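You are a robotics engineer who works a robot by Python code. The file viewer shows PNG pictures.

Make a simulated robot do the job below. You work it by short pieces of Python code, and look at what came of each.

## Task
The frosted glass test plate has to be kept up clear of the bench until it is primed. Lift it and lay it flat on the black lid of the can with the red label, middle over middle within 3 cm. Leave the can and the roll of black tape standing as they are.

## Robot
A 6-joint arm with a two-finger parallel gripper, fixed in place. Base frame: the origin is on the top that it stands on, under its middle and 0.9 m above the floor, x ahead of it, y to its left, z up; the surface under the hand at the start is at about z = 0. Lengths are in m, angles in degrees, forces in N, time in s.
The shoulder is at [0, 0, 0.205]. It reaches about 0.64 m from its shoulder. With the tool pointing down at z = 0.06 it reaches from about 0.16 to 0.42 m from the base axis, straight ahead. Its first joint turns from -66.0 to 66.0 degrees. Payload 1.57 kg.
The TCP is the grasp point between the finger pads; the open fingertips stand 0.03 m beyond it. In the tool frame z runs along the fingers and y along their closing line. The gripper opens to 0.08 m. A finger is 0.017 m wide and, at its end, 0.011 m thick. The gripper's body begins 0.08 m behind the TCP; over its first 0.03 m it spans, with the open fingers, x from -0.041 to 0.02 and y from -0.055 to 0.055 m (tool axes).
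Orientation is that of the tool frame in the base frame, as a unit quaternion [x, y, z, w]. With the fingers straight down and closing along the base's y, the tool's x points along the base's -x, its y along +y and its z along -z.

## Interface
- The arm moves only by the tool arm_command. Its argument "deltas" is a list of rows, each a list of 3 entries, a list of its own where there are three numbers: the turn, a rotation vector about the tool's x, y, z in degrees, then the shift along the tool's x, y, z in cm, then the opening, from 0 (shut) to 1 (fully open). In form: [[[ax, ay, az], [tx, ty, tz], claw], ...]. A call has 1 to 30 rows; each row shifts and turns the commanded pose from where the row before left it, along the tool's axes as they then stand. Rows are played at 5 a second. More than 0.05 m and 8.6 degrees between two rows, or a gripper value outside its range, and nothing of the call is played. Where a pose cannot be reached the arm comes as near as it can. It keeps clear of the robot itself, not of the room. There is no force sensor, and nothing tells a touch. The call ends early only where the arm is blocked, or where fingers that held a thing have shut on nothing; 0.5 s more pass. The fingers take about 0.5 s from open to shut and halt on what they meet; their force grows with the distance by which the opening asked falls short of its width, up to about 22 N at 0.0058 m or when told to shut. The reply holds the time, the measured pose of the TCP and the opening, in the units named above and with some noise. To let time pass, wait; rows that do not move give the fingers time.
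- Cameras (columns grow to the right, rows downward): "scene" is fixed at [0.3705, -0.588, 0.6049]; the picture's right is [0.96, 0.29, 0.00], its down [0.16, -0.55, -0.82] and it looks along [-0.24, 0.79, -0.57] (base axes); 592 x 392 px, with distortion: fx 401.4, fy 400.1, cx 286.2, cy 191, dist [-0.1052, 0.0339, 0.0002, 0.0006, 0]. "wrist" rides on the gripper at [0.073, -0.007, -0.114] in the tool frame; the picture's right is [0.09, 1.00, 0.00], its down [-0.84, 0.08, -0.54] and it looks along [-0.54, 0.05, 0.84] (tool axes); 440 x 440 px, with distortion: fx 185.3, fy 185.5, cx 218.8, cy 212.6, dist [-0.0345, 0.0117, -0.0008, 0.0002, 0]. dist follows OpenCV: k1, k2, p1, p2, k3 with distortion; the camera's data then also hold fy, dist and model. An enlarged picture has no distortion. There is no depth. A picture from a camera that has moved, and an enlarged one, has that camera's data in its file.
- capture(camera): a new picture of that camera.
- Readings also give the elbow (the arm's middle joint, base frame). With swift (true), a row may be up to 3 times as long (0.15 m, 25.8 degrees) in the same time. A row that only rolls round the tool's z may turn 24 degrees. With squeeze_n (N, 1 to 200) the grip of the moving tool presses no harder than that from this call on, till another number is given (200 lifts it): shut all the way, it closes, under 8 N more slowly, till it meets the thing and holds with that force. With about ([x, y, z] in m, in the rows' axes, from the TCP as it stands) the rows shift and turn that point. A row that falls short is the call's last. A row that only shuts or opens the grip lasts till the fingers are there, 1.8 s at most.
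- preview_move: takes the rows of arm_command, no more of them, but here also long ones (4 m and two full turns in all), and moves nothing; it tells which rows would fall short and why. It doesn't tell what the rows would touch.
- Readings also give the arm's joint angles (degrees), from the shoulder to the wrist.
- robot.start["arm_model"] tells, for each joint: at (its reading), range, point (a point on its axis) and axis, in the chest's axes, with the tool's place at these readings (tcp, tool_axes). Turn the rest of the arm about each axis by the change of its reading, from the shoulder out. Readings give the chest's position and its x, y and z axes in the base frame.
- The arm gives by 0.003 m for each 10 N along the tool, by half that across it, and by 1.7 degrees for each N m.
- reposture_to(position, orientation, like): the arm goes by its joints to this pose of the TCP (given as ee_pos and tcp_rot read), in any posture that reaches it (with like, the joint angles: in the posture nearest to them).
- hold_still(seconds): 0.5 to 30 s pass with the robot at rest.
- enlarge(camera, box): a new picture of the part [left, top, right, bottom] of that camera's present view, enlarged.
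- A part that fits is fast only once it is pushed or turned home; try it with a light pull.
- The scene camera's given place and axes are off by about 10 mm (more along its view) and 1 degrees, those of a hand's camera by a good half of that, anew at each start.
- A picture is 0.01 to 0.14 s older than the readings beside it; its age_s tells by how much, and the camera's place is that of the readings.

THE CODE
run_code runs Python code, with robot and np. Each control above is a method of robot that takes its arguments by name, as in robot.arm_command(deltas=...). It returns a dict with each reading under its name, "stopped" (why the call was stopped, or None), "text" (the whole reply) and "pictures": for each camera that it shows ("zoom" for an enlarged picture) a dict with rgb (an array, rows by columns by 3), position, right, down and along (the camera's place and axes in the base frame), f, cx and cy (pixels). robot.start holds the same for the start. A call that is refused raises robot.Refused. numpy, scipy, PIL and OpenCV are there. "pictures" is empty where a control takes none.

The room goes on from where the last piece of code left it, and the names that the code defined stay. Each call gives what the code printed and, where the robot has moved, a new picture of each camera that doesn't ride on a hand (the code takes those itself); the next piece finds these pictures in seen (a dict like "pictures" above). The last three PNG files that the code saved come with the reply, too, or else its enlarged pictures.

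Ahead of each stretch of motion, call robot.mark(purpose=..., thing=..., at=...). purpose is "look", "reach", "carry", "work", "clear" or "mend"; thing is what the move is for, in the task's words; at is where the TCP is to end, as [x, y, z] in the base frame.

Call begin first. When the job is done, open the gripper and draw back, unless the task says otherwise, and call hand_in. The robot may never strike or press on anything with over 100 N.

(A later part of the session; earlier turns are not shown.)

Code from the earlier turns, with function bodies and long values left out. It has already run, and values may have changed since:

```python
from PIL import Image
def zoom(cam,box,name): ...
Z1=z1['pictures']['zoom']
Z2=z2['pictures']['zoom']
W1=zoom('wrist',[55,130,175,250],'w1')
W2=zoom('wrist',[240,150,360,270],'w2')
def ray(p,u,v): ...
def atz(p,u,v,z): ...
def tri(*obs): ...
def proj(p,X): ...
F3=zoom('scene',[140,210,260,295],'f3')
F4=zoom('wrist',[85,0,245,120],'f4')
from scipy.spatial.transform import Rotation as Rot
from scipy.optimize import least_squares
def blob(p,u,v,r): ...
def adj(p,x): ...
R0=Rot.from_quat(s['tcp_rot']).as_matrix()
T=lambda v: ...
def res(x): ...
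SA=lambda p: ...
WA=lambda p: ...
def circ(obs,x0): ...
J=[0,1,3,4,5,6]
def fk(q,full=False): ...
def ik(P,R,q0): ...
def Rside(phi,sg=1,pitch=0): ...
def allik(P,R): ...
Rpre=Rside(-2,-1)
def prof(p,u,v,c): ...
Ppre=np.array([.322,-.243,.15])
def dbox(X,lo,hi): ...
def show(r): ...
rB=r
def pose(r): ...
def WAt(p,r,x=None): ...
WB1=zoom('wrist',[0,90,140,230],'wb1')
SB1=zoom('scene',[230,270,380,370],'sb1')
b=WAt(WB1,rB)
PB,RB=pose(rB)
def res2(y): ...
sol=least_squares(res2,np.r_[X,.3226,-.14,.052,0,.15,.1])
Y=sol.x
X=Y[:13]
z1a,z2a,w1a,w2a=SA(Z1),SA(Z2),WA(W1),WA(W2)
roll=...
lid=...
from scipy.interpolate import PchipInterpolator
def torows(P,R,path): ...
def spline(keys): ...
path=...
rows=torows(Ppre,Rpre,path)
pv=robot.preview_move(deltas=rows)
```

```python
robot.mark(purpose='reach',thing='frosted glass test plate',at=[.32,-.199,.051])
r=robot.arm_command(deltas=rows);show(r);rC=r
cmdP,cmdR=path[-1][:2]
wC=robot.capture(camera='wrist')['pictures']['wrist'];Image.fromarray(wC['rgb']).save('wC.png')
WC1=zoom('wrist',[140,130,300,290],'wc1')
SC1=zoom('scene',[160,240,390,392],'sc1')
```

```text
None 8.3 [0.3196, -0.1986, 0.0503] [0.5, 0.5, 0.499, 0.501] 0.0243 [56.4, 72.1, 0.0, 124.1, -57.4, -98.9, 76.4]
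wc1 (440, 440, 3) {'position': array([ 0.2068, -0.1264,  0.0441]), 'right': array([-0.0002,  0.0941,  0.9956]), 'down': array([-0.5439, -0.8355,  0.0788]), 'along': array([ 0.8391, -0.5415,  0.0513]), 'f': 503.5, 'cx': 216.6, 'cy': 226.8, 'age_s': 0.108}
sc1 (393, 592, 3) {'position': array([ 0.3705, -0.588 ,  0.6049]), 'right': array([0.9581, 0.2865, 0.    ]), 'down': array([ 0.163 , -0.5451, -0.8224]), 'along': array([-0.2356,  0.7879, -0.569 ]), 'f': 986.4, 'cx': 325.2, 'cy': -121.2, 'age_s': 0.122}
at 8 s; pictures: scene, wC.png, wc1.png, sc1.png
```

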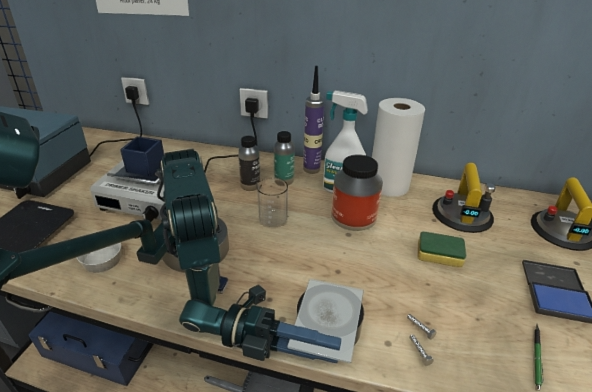

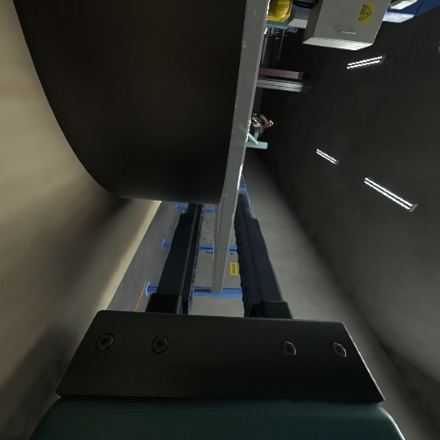

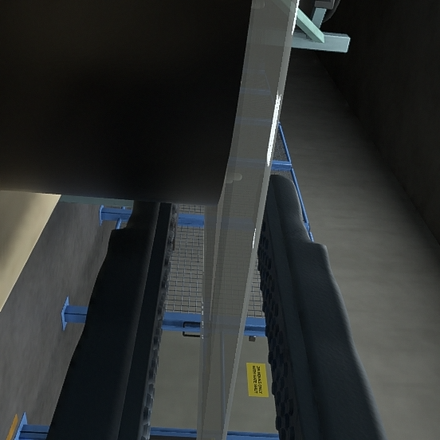

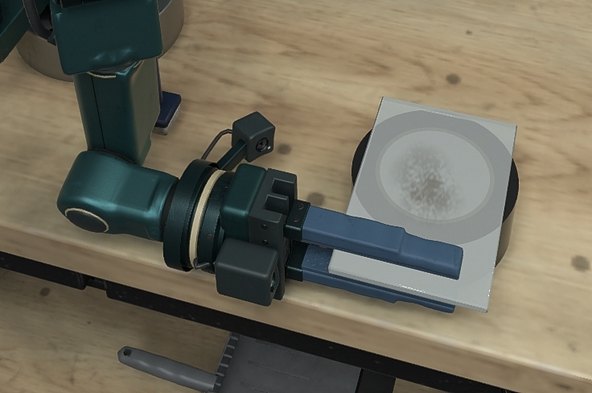

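```python
def atx(p,u,v,x):
    o,d=ray(p,u,v);return o+d*(x-o[0])/d[0]
c=WAt(WC1,rC);cw=WAt(wC,rC)
print('top',[atx(c,*k,.271) for k in((299,0),(268,180),(224,430))])
print('bottom far',[atx(c,*k,.371) for k in((253,0),(206,210),(203,300))])
print('corner',atx(cw,223,292,.271),atx(cw,213,291,.271))
PC,RC=pose(rC)
print('mid plane at edge',proj(c,np.array([[.271,y,PC[2]+dz] for y in(-.15,-.2) for dz in(-.002,.002)])))
print('finger inner edges',proj(c,np.array([PC+RC@[.0085,a*.01215,z] for a in(-1,1) for z in(.03,-.04)])))
WC2=zoom('wrist',[175,230,265,320],'wc2')
im=np.clip((WC2['rgb']/255.)**.6*255,0,255).astype(np.uint8);Image.fromarray(im).resize((880,880)).save('wc2.png')
```

```text
top [array([ 0.271 , -0.1286,  0.0532]), array([ 0.271 , -0.1519,  0.0532]), array([ 0.271 , -0.209 ,  0.0529])]
bottom far [array([ 0.371 , -0.1443,  0.0563]), array([ 0.371 , -0.2186,  0.0485]), array([ 0.371 , -0.2635,  0.0509])]
corner [ 0.271  -0.2136  0.0542] [ 0.271  -0.2132  0.0485]
mid plane at edge [[234.8817 164.923 ]
 [263.7679 167.3866]
 [204.9484 399.8269]
 [225.7304 401.0738]]
finger inner edges [[179.327  165.5319]
 [157.6668 326.4218]
 [257.0019 171.9721]
 [281.6391 334.6068]]
wc2 (440, 440, 3) {'position': array([ 0.2068, -0.1264,  0.0441]), 'right': array([-0.0002,  0.0941,  0.9956]), 'down': array([-0.5439, -0.8355,  0.0788]), 'along': array([ 0.8391, -0.5415,  0.0513]), 'f': 892.0, 'cx': 214.2, 'cy': -83.7, 'age_s': 0.108}
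at 8 s; pictures: wc2.png
```

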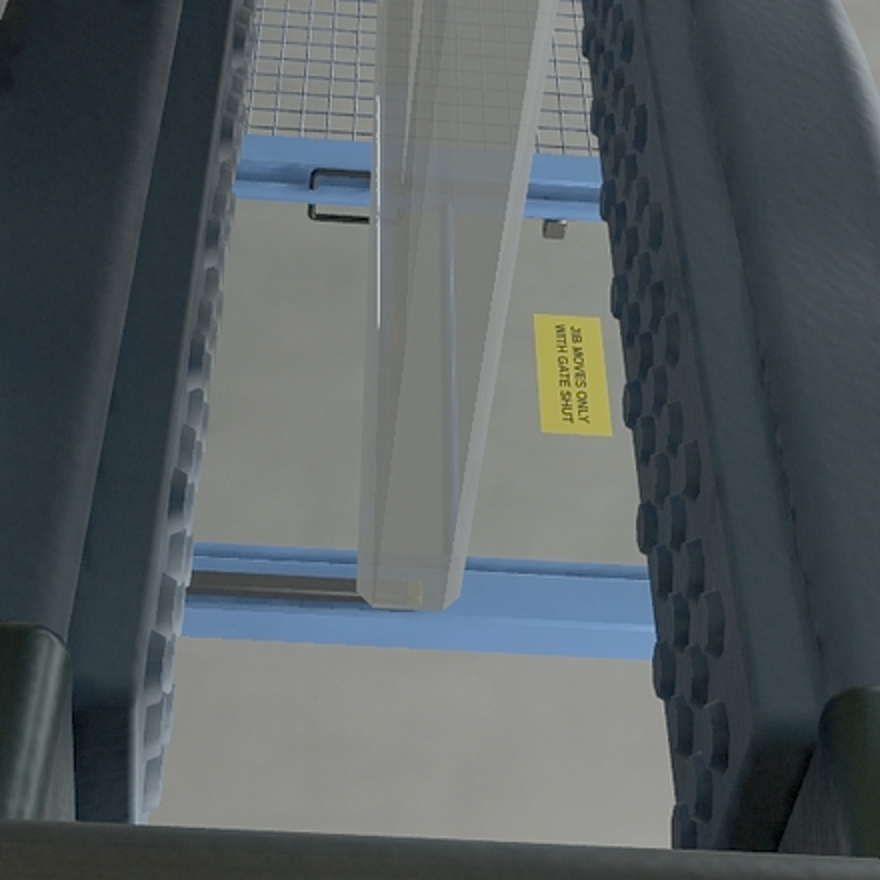

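```python
robot.mark(purpose='reach',thing='frosted glass test plate',at=[.32,-.199,.0517])
r=robot.arm_command(deltas=[[[0,0,0],[0,.07,0],.15],[[0,0,0],[0,0,0],0]]);show(r)
cmdP=cmdP+np.array([0,0,.0007])
rD=r
if 0.001<r['grip_width']<.008:
    robot.mark(purpose='carry',thing='frosted glass test plate',at=[.375,.207,.158])
    path=spline([[0,*cmdP,0,0,0,0],[1,.32,-.199,.055,0,0,0,0],[4,.322,-.198,.088,1,0,0,0],[6,.324,-.196,.10,2,0,0,0]])
    r=robot.arm_command(deltas=torows(cmdP,cmdR,path));show(r);rE=r
    cmdP,cmdR=path[-1][:2]
wE=robot.capture(camera='wrist')['pictures']['wrist'];Image.fromarray(wE['rgb']).resize((880,880),Image.LANCZOS).save('wE.png')
SE1=zoom('scene',[240,250,390,370],'se1')
```

```text
None 9.2 [0.32, -0.1999, 0.0509] [0.499, 0.501, 0.499, 0.501] 0.0057 [56.4, 71.9, 0.0, 124.3, -57.4, -98.9, 76.3]
None 11.0 [0.3242, -0.1954, 0.1005] [0.491, 0.509, 0.509, 0.49] 0.0056 [56.4, 59.1, 0.0, 131.1, -58.9, -95.1, 81.3]
se1 (393, 592, 3) {'position': array([ 0.3705, -0.588 ,  0.6049]), 'right': array([0.9581, 0.2865, 0.    ]), 'down': array([ 0.163 , -0.5451, -0.8224]), 'along': array([-0.2356,  0.7879, -0.569 ]), 'f': 1259.2, 'cx': 203.0, 'cy': -186.2, 'age_s': 0.116}
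at 11 s; pictures: scene, wE.png, se1.png
```

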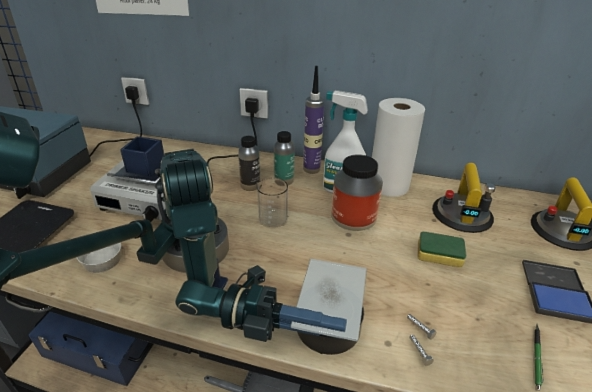

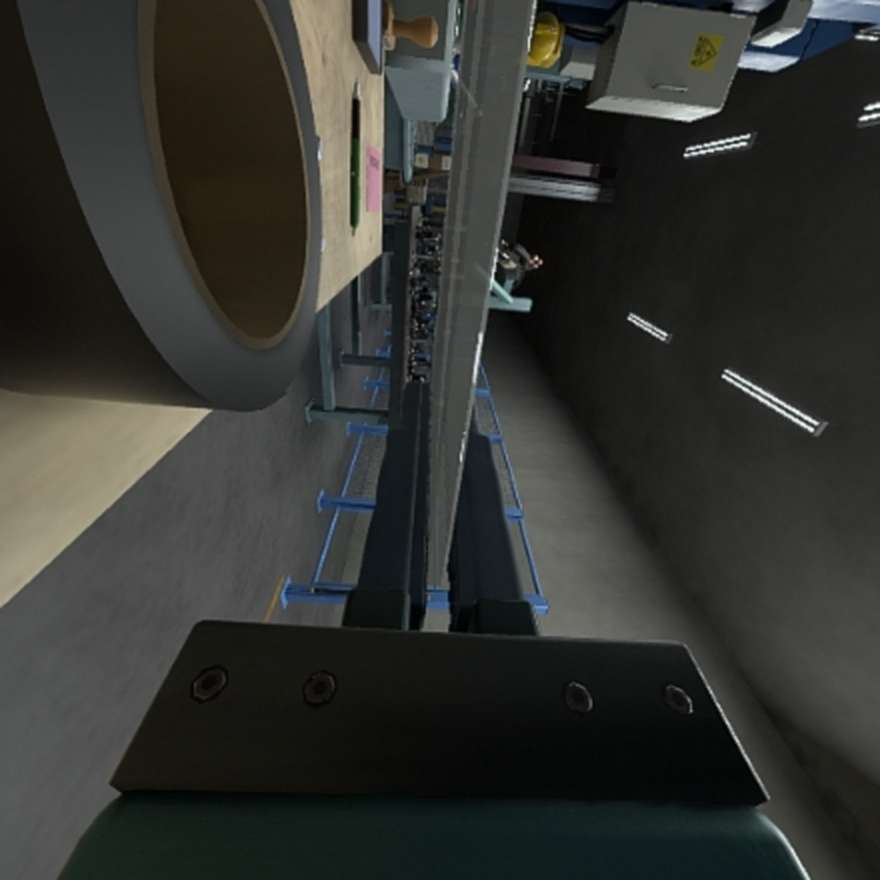

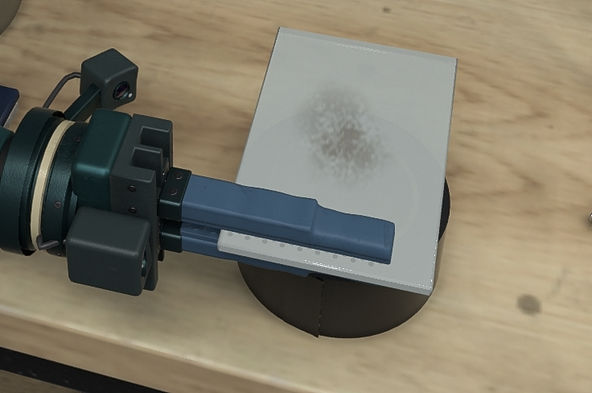

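```python
PE,RE=pose(rE)
cs=np.array([atz(SA(SE1),*k,PE[2]+.003) for k in((279,27),(218,243),(432,287),(457,58))]);print(cs,RE.T@(cs.mean(0)-PE))
ce=WAt(wE,rE)
for k in((267,0),(245,150),(223,290)):
    o,d=ray(ce,*k);o=RE.T@(o-PE);d=RE.T@d;print(o+d*(-.049-o[2])/d[2])
off=np.array([.059,0,.0005]);LID=np.array([.317,.2075,.154])
Rp=Rside(88,-1);Pp=LID+[0,0,.003]-Rp@off;print(Pp)
path=spline([[0,*cmdP,2,0,0,0],[2,.328,-.188,.11,4,0,0,0],[6,.355,-.125,.155,20,0,0,0],[11,.38,-.01,.19,48,0,0,0],[16,.383,.115,.195,73,0,0,0],[20,.378,.185,.19,85,0,0,0],[24,Pp[0],Pp[1],.176,88,0,0,0]])
q=np.array(rE['joint angles'])[J]
for P,R,g in path[::2]+[path[-1]]:
    q,e=ik(P,R,q);print(P,q.round(0),round(e,2),P+R@off)
rows=torows(cmdP,cmdR,path)
print(robot.preview_move(deltas=rows)['text'])
```

```text
[[ 0.2697 -0.0657  0.1035]
 [ 0.275  -0.2132  0.1035]
 [ 0.3742 -0.2088  0.1035]
 [ 0.3685 -0.0617  0.1035]] [ 0.0581  0.0029 -0.0002]
[ 0.0985  0.0007 -0.049 ]
[ 0.0633  0.0014 -0.049 ]
[-0.0144  0.0023 -0.049 ]
[0.3759 0.2049 0.157 ]
[ 0.3254 -0.1935  0.1041] [ 56.  58. 131. -59. -95.  82.] 0.0 [ 0.3232 -0.1345  0.1041]
[ 0.3328 -0.1783  0.1191] [ 55.  55. 132. -61. -93.  84.] 0.0 [ 0.3266 -0.1196  0.1191]
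[ 0.3481 -0.1442  0.1443] [ 51.  49. 132. -66. -90.  90.] 0.0 [ 0.3331 -0.0871  0.1443]
[ 0.3611 -0.105   0.1639] [ 47.  45. 129. -72. -88.  96.] 0.0 [ 0.3366 -0.0513  0.1639]
[ 0.3732 -0.0588  0.1806] [ 41.  43. 125. -78. -87. 102.] 0.0 [ 0.3385 -0.0111  0.1806]
[ 0.38 -0.01  0.19] [ 35.  43. 119. -83. -88. 107.] 0.0 [0.3365 0.0299 0.19  ]
[0.3818 0.0414 0.193 ] [ 27.  45. 114. -86. -89. 111.] 0.0 [0.3316 0.0724 0.193 ]
[0.3829 0.0927 0.1948] [ 19.  47. 107. -88. -89. 116.] 0.0 [0.328  0.1145 0.1948]
[0.3824 0.136  0.1946] [ 12.  51. 100. -89. -90. 120.] 0.0 [0.325  0.15   0.1946]
[0.3792 0.1735 0.1918] [  6.  54.  93. -90. -90. 123.] 0.0 [0.3207 0.1811 0.1918]
[0.3773 0.1925 0.1876] [  3.  56.  89. -90. -90. 124.] 0.0 [0.3185 0.1969 0.1876]
[0.3762 0.2033 0.1804] [  2.  59.  87. -90. -90. 124.] 0.0 [0.3173 0.2061 0.1804]
[0.3759 0.2049 0.176 ] [  1.  59.  87. -90. -90. 124.] 0.0 [0.317  0.2075 0.176 ]
every row is in reach
at 11 s; pictures: scene
```

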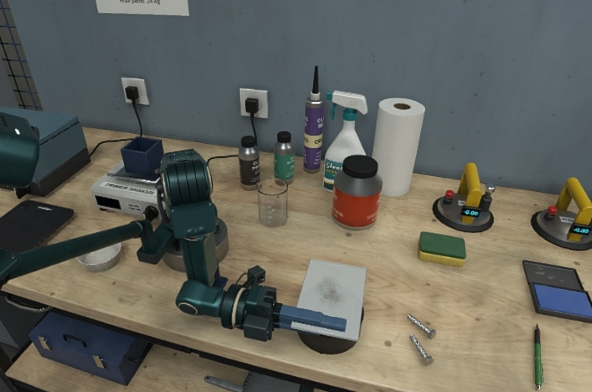

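```python
path=spline([[0,*cmdP,2,0,0,0],[2,.328,-.188,.11,4,0.1,0,0],[6,.355,-.125,.155,20,.3,0,0],[11,.38,-.01,.19,48,.5,0,0],[16,.383,.115,.195,73,.7,0,0],[20,.378,.185,.19,85,.8,0,0],[24,Pp[0],Pp[1],.176,88,.8,0,0]])
robot.mark(purpose='carry',thing='frosted glass test plate',at=Pp.tolist())
r=robot.arm_command(deltas=torows(cmdP,cmdR,path));show(r);rF=r
cmdP,cmdR=path[-1][:2]
wF=robot.capture(camera='wrist')['pictures']['wrist'];Image.fromarray(np.clip((wF['rgb']/255.)**.75*255,0,255).astype(np.uint8)).resize((880,880),Image.LANCZOS).save('wF.png')
WF1=zoom('wrist',[110,0,310,200],'wf1')
Image.fromarray(np.clip((WF1['rgb']/255.)**.7*255,0,255).astype(np.uint8)).resize((880,880),Image.LANCZOS).save('wf1.png')
SF1=zoom('scene',[300,115,440,235],'sf1')
```

```text
None 16.1 [0.3748, 0.2048, 0.1753] [0.017, 0.708, 0.706, 0.008] 0.0056 [1.4, 59.5, 0.0, 86.3, -89.6, -89.5, 125.0]
wf1 (440, 440, 3) {'position': array([0.2997, 0.092 , 0.1705]), 'right': array([-0.0783,  0.0065,  0.997 ]), 'down': array([ 0.8193, -0.5692,  0.068 ]), 'along': array([0.568 , 0.8222, 0.0392]), 'f': 398.3, 'cx': 239.4, 'cy': 466.8, 'age_s': 0.107}
sf1 (393, 592, 3) {'position': array([ 0.3705, -0.588 ,  0.6049]), 'right': array([0.9581, 0.2865, 0.    ]), 'down': array([ 0.163 , -0.5451, -0.8224]), 'along': array([-0.2356,  0.7879, -0.569 ]), 'f': 1286.0, 'cx': 22.7, 'cy': 248.7, 'age_s': 0.121}
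at 16 s; pictures: scene, wF.png, wf1.png, sf1.png
```

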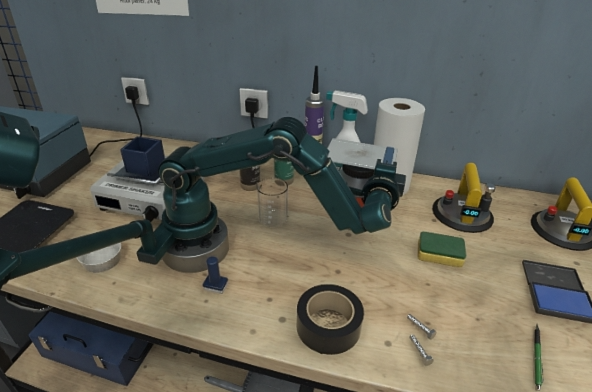

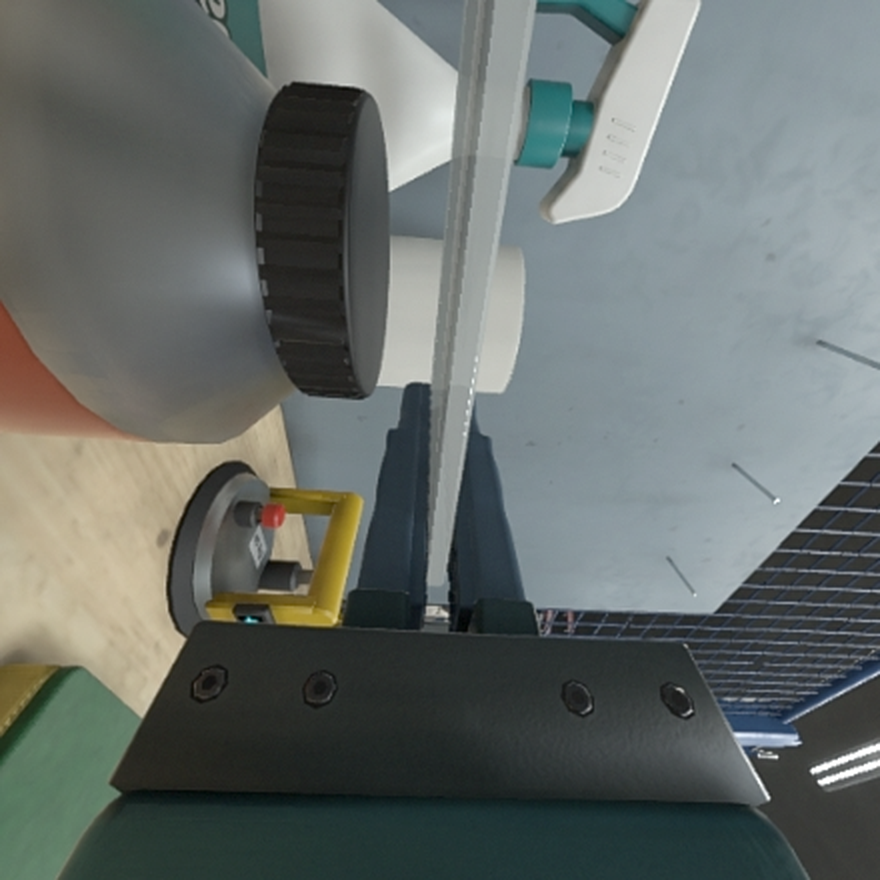

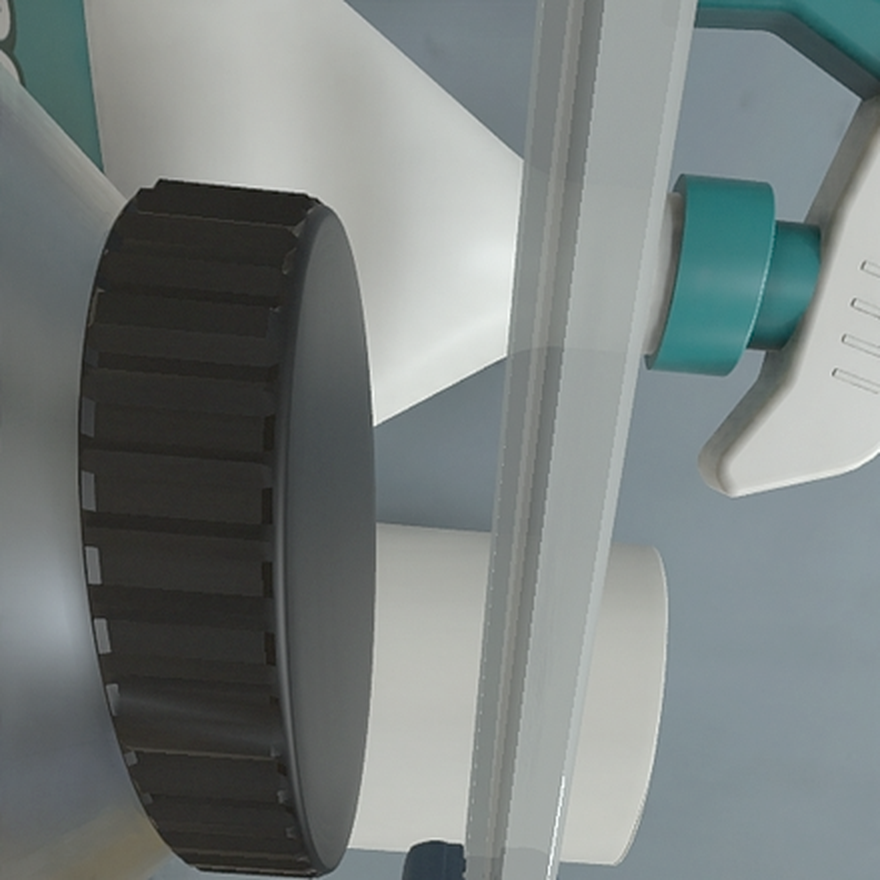

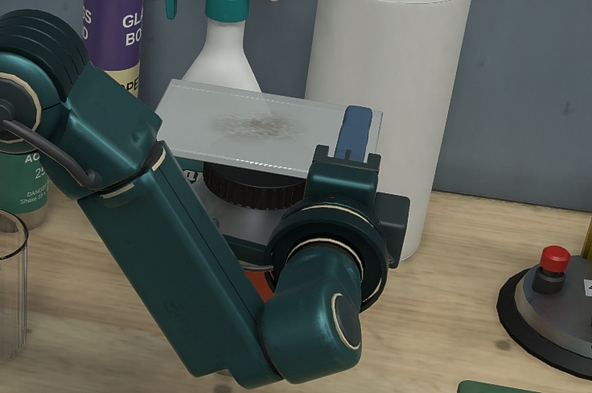

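```python
PF,RF=pose(rF);f=WAt(WF1,rF)
pts=np.array([(326,207),(352,255),(368,350),(376,480),(375,620),(366,760),(350,850),(330,873),(306,820),(290,700),(285,560),(288,420),(298,300),(310,235)])/2
th=np.linspace(0,2*np.pi,1500)
def rr(x,rad):
    c=proj(f,np.c_[x[0]+rad*np.cos(th),x[1]+rad*np.sin(th),np.full_like(th,x[2])])
    return np.linalg.norm(c[None]-pts[:,None],axis=2).min(1)
for rad in(.037,.038,.0387):
    o=least_squares(rr,LID,args=(rad,),x_scale=.001,diff_step=1e-4);print(rad,o.x,o.fun.max())
def atplane(p,u,v,zt):
    o,d=ray(p,u,v);n=RF[:,2];return o+d*((PF+n*zt-o)@n)/(d@n)
print('near top',[atplane(f,u/2,v/2,-.0495) for u,v in((698,0),(610,545),(557,878))])
print('near bottom',[atplane(f,u/2,v/2,-.049) for u,v in((585,0),(523,545),(486,878))])
print('far bottom',[atplane(f,u/2,v/2,.05) for u,v in((540,0),(490,545),(466,840))])
print(RF, PF+RF@off)
print(np.array([atz(SA(SF1),*k,PF[2]+.003) for k in((172,79),(383,108))]))
```

```text
0.037 [0.3171 0.2046 0.1532] 1.9283701242823748
0.038 [0.3177 0.2075 0.1528] 1.922848403841897
0.0387 [0.3181 0.2096 0.1524] 1.9267961904316284
near top [array([0.2753, 0.1588, 0.1795]), array([0.3023, 0.1578, 0.1793]), array([0.3301, 0.1569, 0.1791])]
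near bottom [array([0.2757, 0.1593, 0.1734]), array([0.3029, 0.1583, 0.173 ]), array([0.3309, 0.1573, 0.1726])]
far bottom [array([0.2498, 0.2592, 0.1736]), array([0.3187, 0.2568, 0.1726]), array([0.3796, 0.2547, 0.1724])]
[[-0.9993  0.0128  0.0353]
 [ 0.0354  0.0026  0.9994]
 [ 0.0127  0.9999 -0.0031]] [0.3159 0.2074 0.176 ]
[[0.2437 0.259  0.1783]
 [0.3923 0.2575 0.1783]]
at 16 s; pictures: none, as the robot has not moved
```

```python
Pl=np.array([cmdP[0]+.001,cmdP[1]+.0005,.1561])
path=spline([[0,*cmdP,88,.8,0,0],[3,Pl[0],Pl[1],.162,88,.4,0,0],[6,*Pl,88,.3,0,0]])
robot.mark(purpose='carry',thing='frosted glass test plate',at=Pl.tolist())
r=robot.arm_command(deltas=torows(cmdP,cmdR,path));show(r);rG=r
cmdP,cmdR=path[-1][:2]
wG=robot.capture(camera='wrist')['pictures']['wrist'];Image.fromarray(np.clip((wG['rgb']/255.)**.75*255,0,255).astype(np.uint8)).resize((880,880),Image.LANCZOS).save('wG.png')
WG1=zoom('wrist',[130,20,330,220],'wg1')
Image.fromarray(np.clip((WG1['rgb']/255.)**.7*255,0,255).astype(np.uint8)).resize((880,880),Image.LANCZOS).save('wg1.png')
```

```text
None 17.5 [0.3781, 0.2056, 0.1574] [0.014, 0.707, 0.707, 0.01] 0.0056 [1.2, 63.2, 0.0, 84.6, -89.4, -89.5, 122.7]
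wg1 (440, 440, 3) {'position': array([0.3009, 0.0917, 0.1515]), 'right': array([-0.0842,  0.0054,  0.9964]), 'down': array([ 0.8181, -0.5707,  0.0722]), 'along': array([0.569 , 0.8212, 0.0436]), 'f': 398.1, 'cx': 195.3, 'cy': 423.2, 'age_s': 0.137}
at 18 s; pictures: scene, wG.png, wg1.png
```

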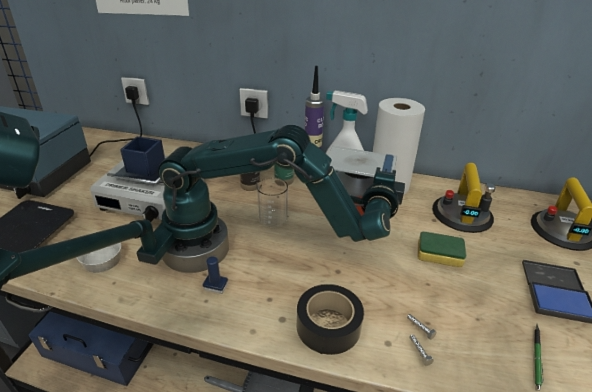

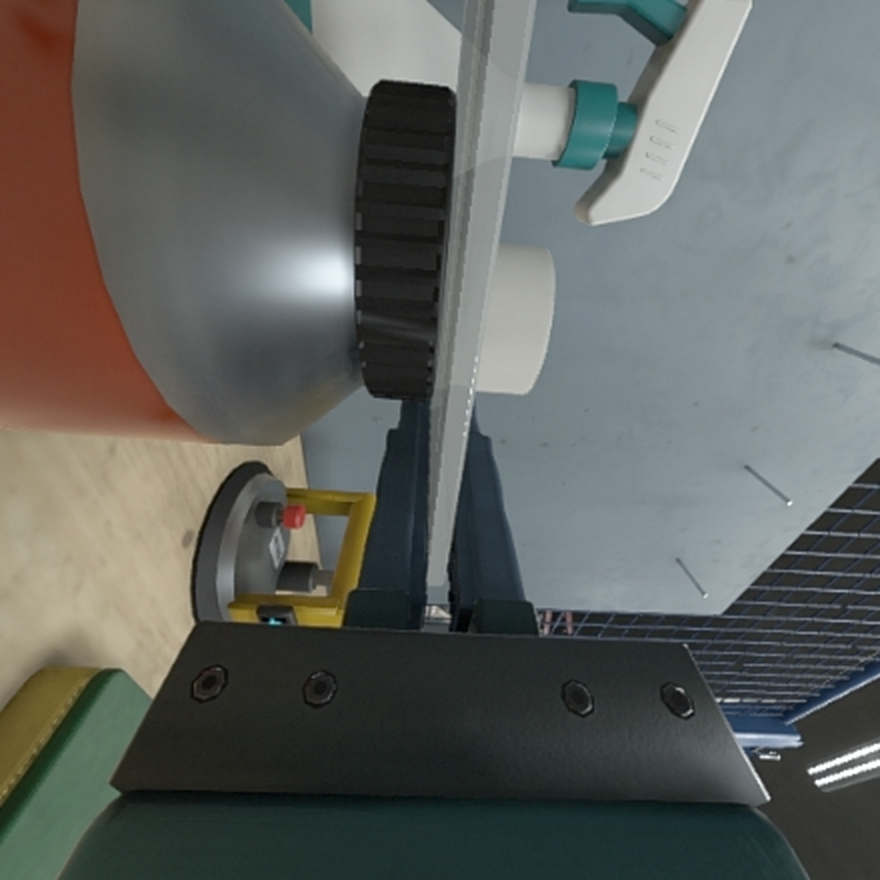

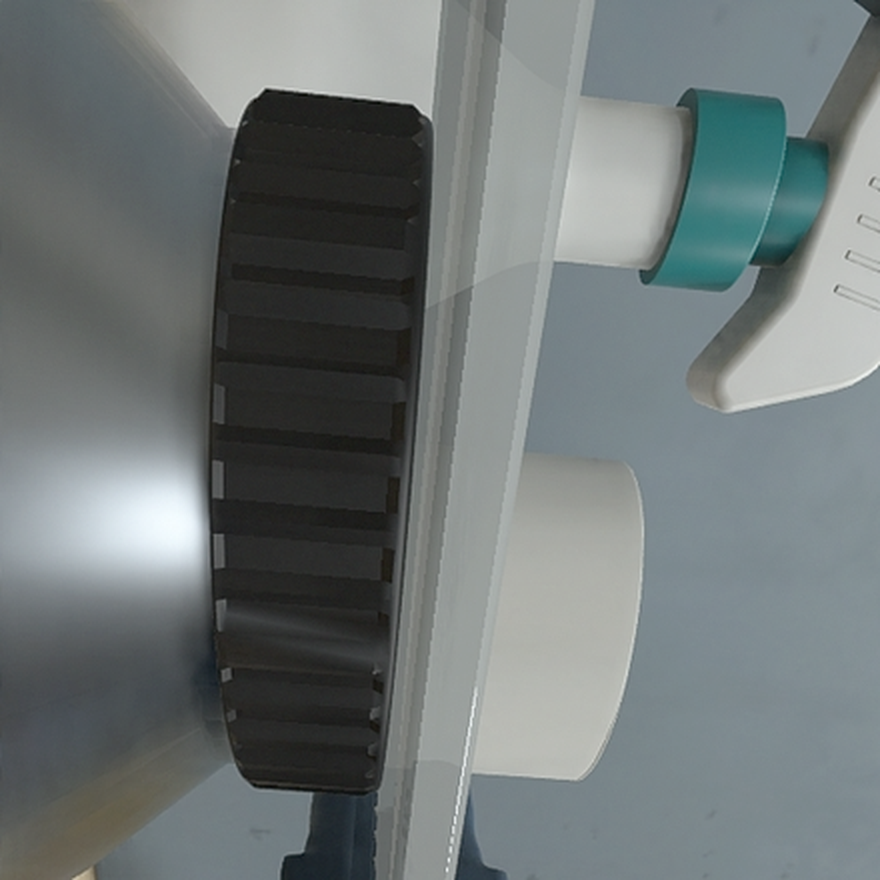

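```python
PF,RF=pose(rG);g=WAt(WG1,rG)
def atcyl(p,u,v,c,rad):
    o,d=ray(p,u,v);a=d[:2]@d[:2];b=2*d[:2]@(o[:2]-c);cc=(o[:2]-c)@(o[:2]-c)-rad**2
    t=(-b-np.sqrt(max(b*b-4*a*cc,0)))/2/a;return o+t*d
print('lid top',[atcyl(g,u/2,v/2,np.array([.3177,.2075]),.0365) for u,v in((433,160),(426,300),(414,450),(401,600),(385,750))])
print('plate bottom',[atplane(g,u/2,v/2,-.0485) for u,v in((486,0),(452,300),(436,450),(403,760))])
print('plate top',[atplane(g,u/2,v/2,-.049) for u,v in((594,0),(523,455),(473,770))])
WG2=zoom('wrist',[195,85,265,155],'wg2')
Image.fromarray(np.clip((WG2['rgb']/255.)**.7*255,0,255).astype(np.uint8)).resize((880,880),Image.LANCZOS).save('wg2.png')
```

```text
lid top [array([0.284 , 0.1934, 0.153 ]), array([0.2949, 0.179 , 0.1531]), array([0.306 , 0.1729, 0.153 ]), array([0.319 , 0.171 , 0.1531]), array([0.3394, 0.1781, 0.1531])]
plate bottom [array([0.28  , 0.1604, 0.1544]), array([0.2946, 0.1599, 0.1542]), array([0.3039, 0.1596, 0.1542]), array([0.3299, 0.1587, 0.1542])]
plate top [array([0.2796, 0.1599, 0.1606]), array([0.3036, 0.1591, 0.1607]), array([0.3301, 0.1582, 0.1607])]
wg2 (440, 440, 3) {'position': array([0.3009, 0.0917, 0.1515]), 'right': array([-0.0842,  0.0054,  0.9964]), 'down': array([ 0.8181, -0.5707,  0.0722]), 'along': array([0.569 , 0.8212, 0.0436]), 'f': 1139.5, 'cx': 150.2, 'cy': 794.6, 'age_s': 0.137}
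at 18 s; pictures: wg2.png
```

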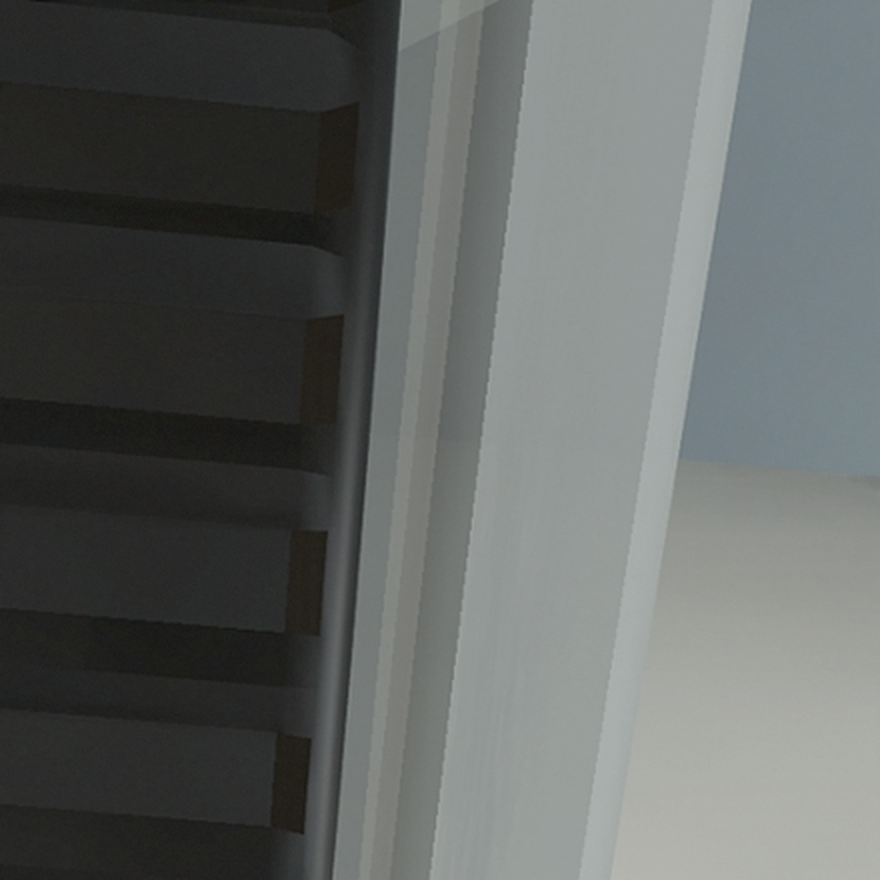

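```python
Pl=cmdP+[0,0,-.0012]
path=spline([[0,*Pl,88,.3,0,.27],[1,Pl[0]+.004,Pl[1]-.004,Pl[2],88,.3,0,.27],[4,.402,.165,Pl[2],87,0,0,.3],[7,.412,.11,Pl[2]+.002,84,0,0,.5],[10,.412,.07,.175,80,0,0,1],[11,.412,.065,.18,80,0,0,1]])
out=[[[0,0,0],[0,0,0],.27],[[0,0,0],[0,0,0],.27]]+torows(Pl,cmdR,path)
pv=robot.preview_move(deltas=out)['text'];print(pv)
assert 'every row is in reach' in pv
robot.mark(purpose='carry',thing='frosted glass test plate',at=Pl.tolist())
r=robot.arm_command(deltas=torows(cmdP,cmdR,[(Pl,cmdR,0)]));show(r)
robot.mark(purpose='clear',thing='frosted glass test plate',at=[.412,.065,.18])
r=robot.arm_command(deltas=out);show(r);rH=r
cmdP,cmdR=path[-1][:2]
wH=robot.capture(camera='wrist')['pictures']['wrist'];Image.fromarray(wH['rgb']).resize((880,880),Image.LANCZOS).save('wH.png')
SH1=zoom('scene',[300,130,420,250],'sh1')
SH2=zoom('scene',[120,170,420,390],'sh2')
```

```text
every row is in reach
None 17.9 [0.3782, 0.2059, 0.1572] [0.014, 0.707, 0.707, 0.009] 0.0056 [1.1, 63.3, 0.0, 84.6, -89.3, -89.5, 122.6]
None 21.2 [0.4136, 0.0661, 0.1799] [0.061, 0.705, 0.704, 0.06] 0.0798 [21.9, 68.5, 0.0, 65.1, -98.3, -98.6, 135.9]
sh1 (393, 592, 3) {'position': array([ 0.3705, -0.588 ,  0.6049]), 'right': array([0.9581, 0.2865, 0.    ]), 'down': array([ 0.163 , -0.5451, -0.8224]), 'along': array([-0.2356,  0.7879, -0.569 ]), 'f': 1291.7, 'cx': 55.4, 'cy': 199.5, 'age_s': 0.11}
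sh2 (393, 592, 3) {'position': array([ 0.3705, -0.588 ,  0.6049]), 'right': array([0.9581, 0.2865, 0.    ]), 'down': array([ 0.163 , -0.5451, -0.8224]), 'along': array([-0.2356,  0.7879, -0.569 ]), 'f': 686.0, 'cx': 325.7, 'cy': 36.6, 'age_s': 0.11}
at 21 s; pictures: scene, wH.png, sh1.png, sh2.png
```

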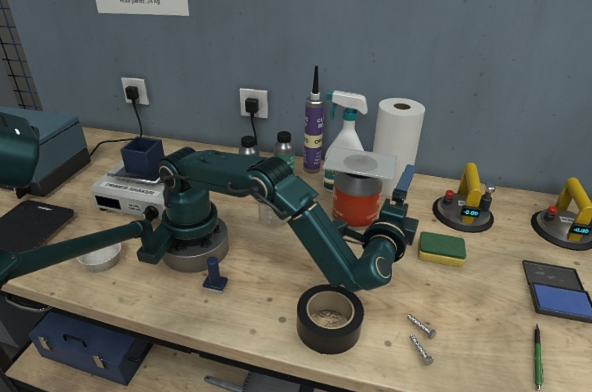

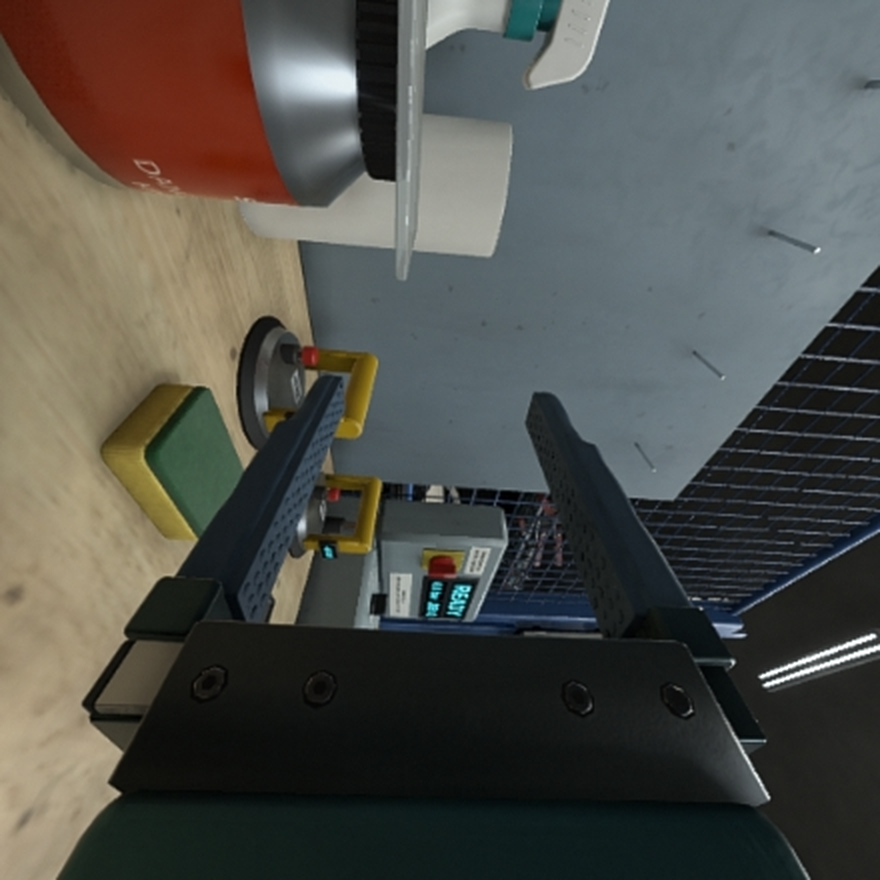

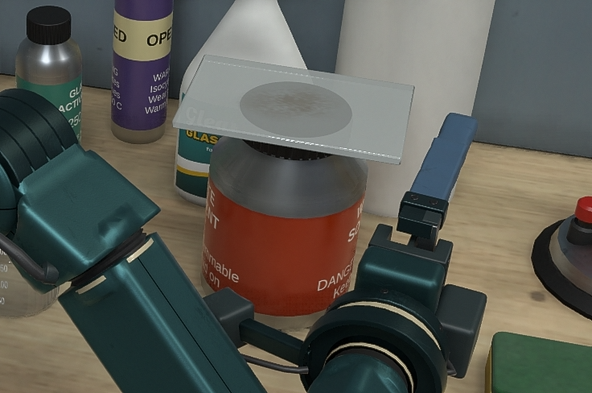

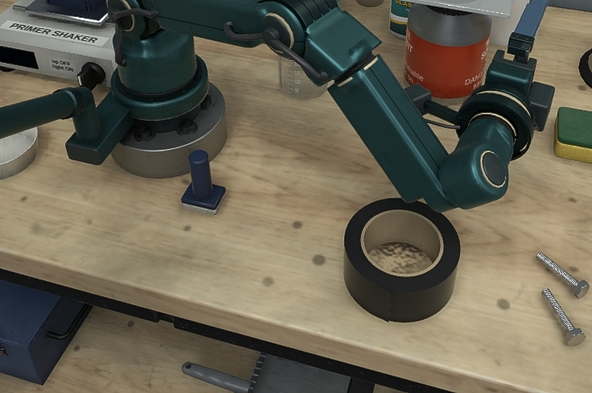

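```python
cs=np.array([atz(SA(SH1),*k,.159) for k in((204,55),(173,123),(400,160),(414,86))]);print(cs,cs.mean(0),'offset',np.linalg.norm(cs.mean(0)[:2]-[.3175,.2075]))
print('roll rim radius about old centre',[np.linalg.norm(atz(SA(SH2),*k,.0485)[:2]-roll[0][:2]) for k in((344,240),(461,252),(402,198))])
print('lid rim radius about old centre',[np.linalg.norm(atz(SA(SH1),*k,.154)[:2]-lid[0][:2]) for k in((239,106),(352,113),(296,81))])
```

```text
[[0.2446 0.256  0.159 ]
 [0.2425 0.1559 0.159 ]
 [0.3902 0.1524 0.159 ]
 [0.3934 0.2529 0.159 ]] [0.3177 0.2043 0.159 ] offset 0.0032137463327222226
roll rim radius about old centre [np.float64(0.05732713604713426), np.float64(0.05828855879278534), np.float64(0.05689392308915999)]
lid rim radius about old centre [np.float64(0.03799137645125824), np.float64(0.03846400162245677), np.float64(0.0387513399552831)]
at 21 s; pictures: none, as the robot has not moved
```

Request:
hand_in()

```text
Handed in.
```

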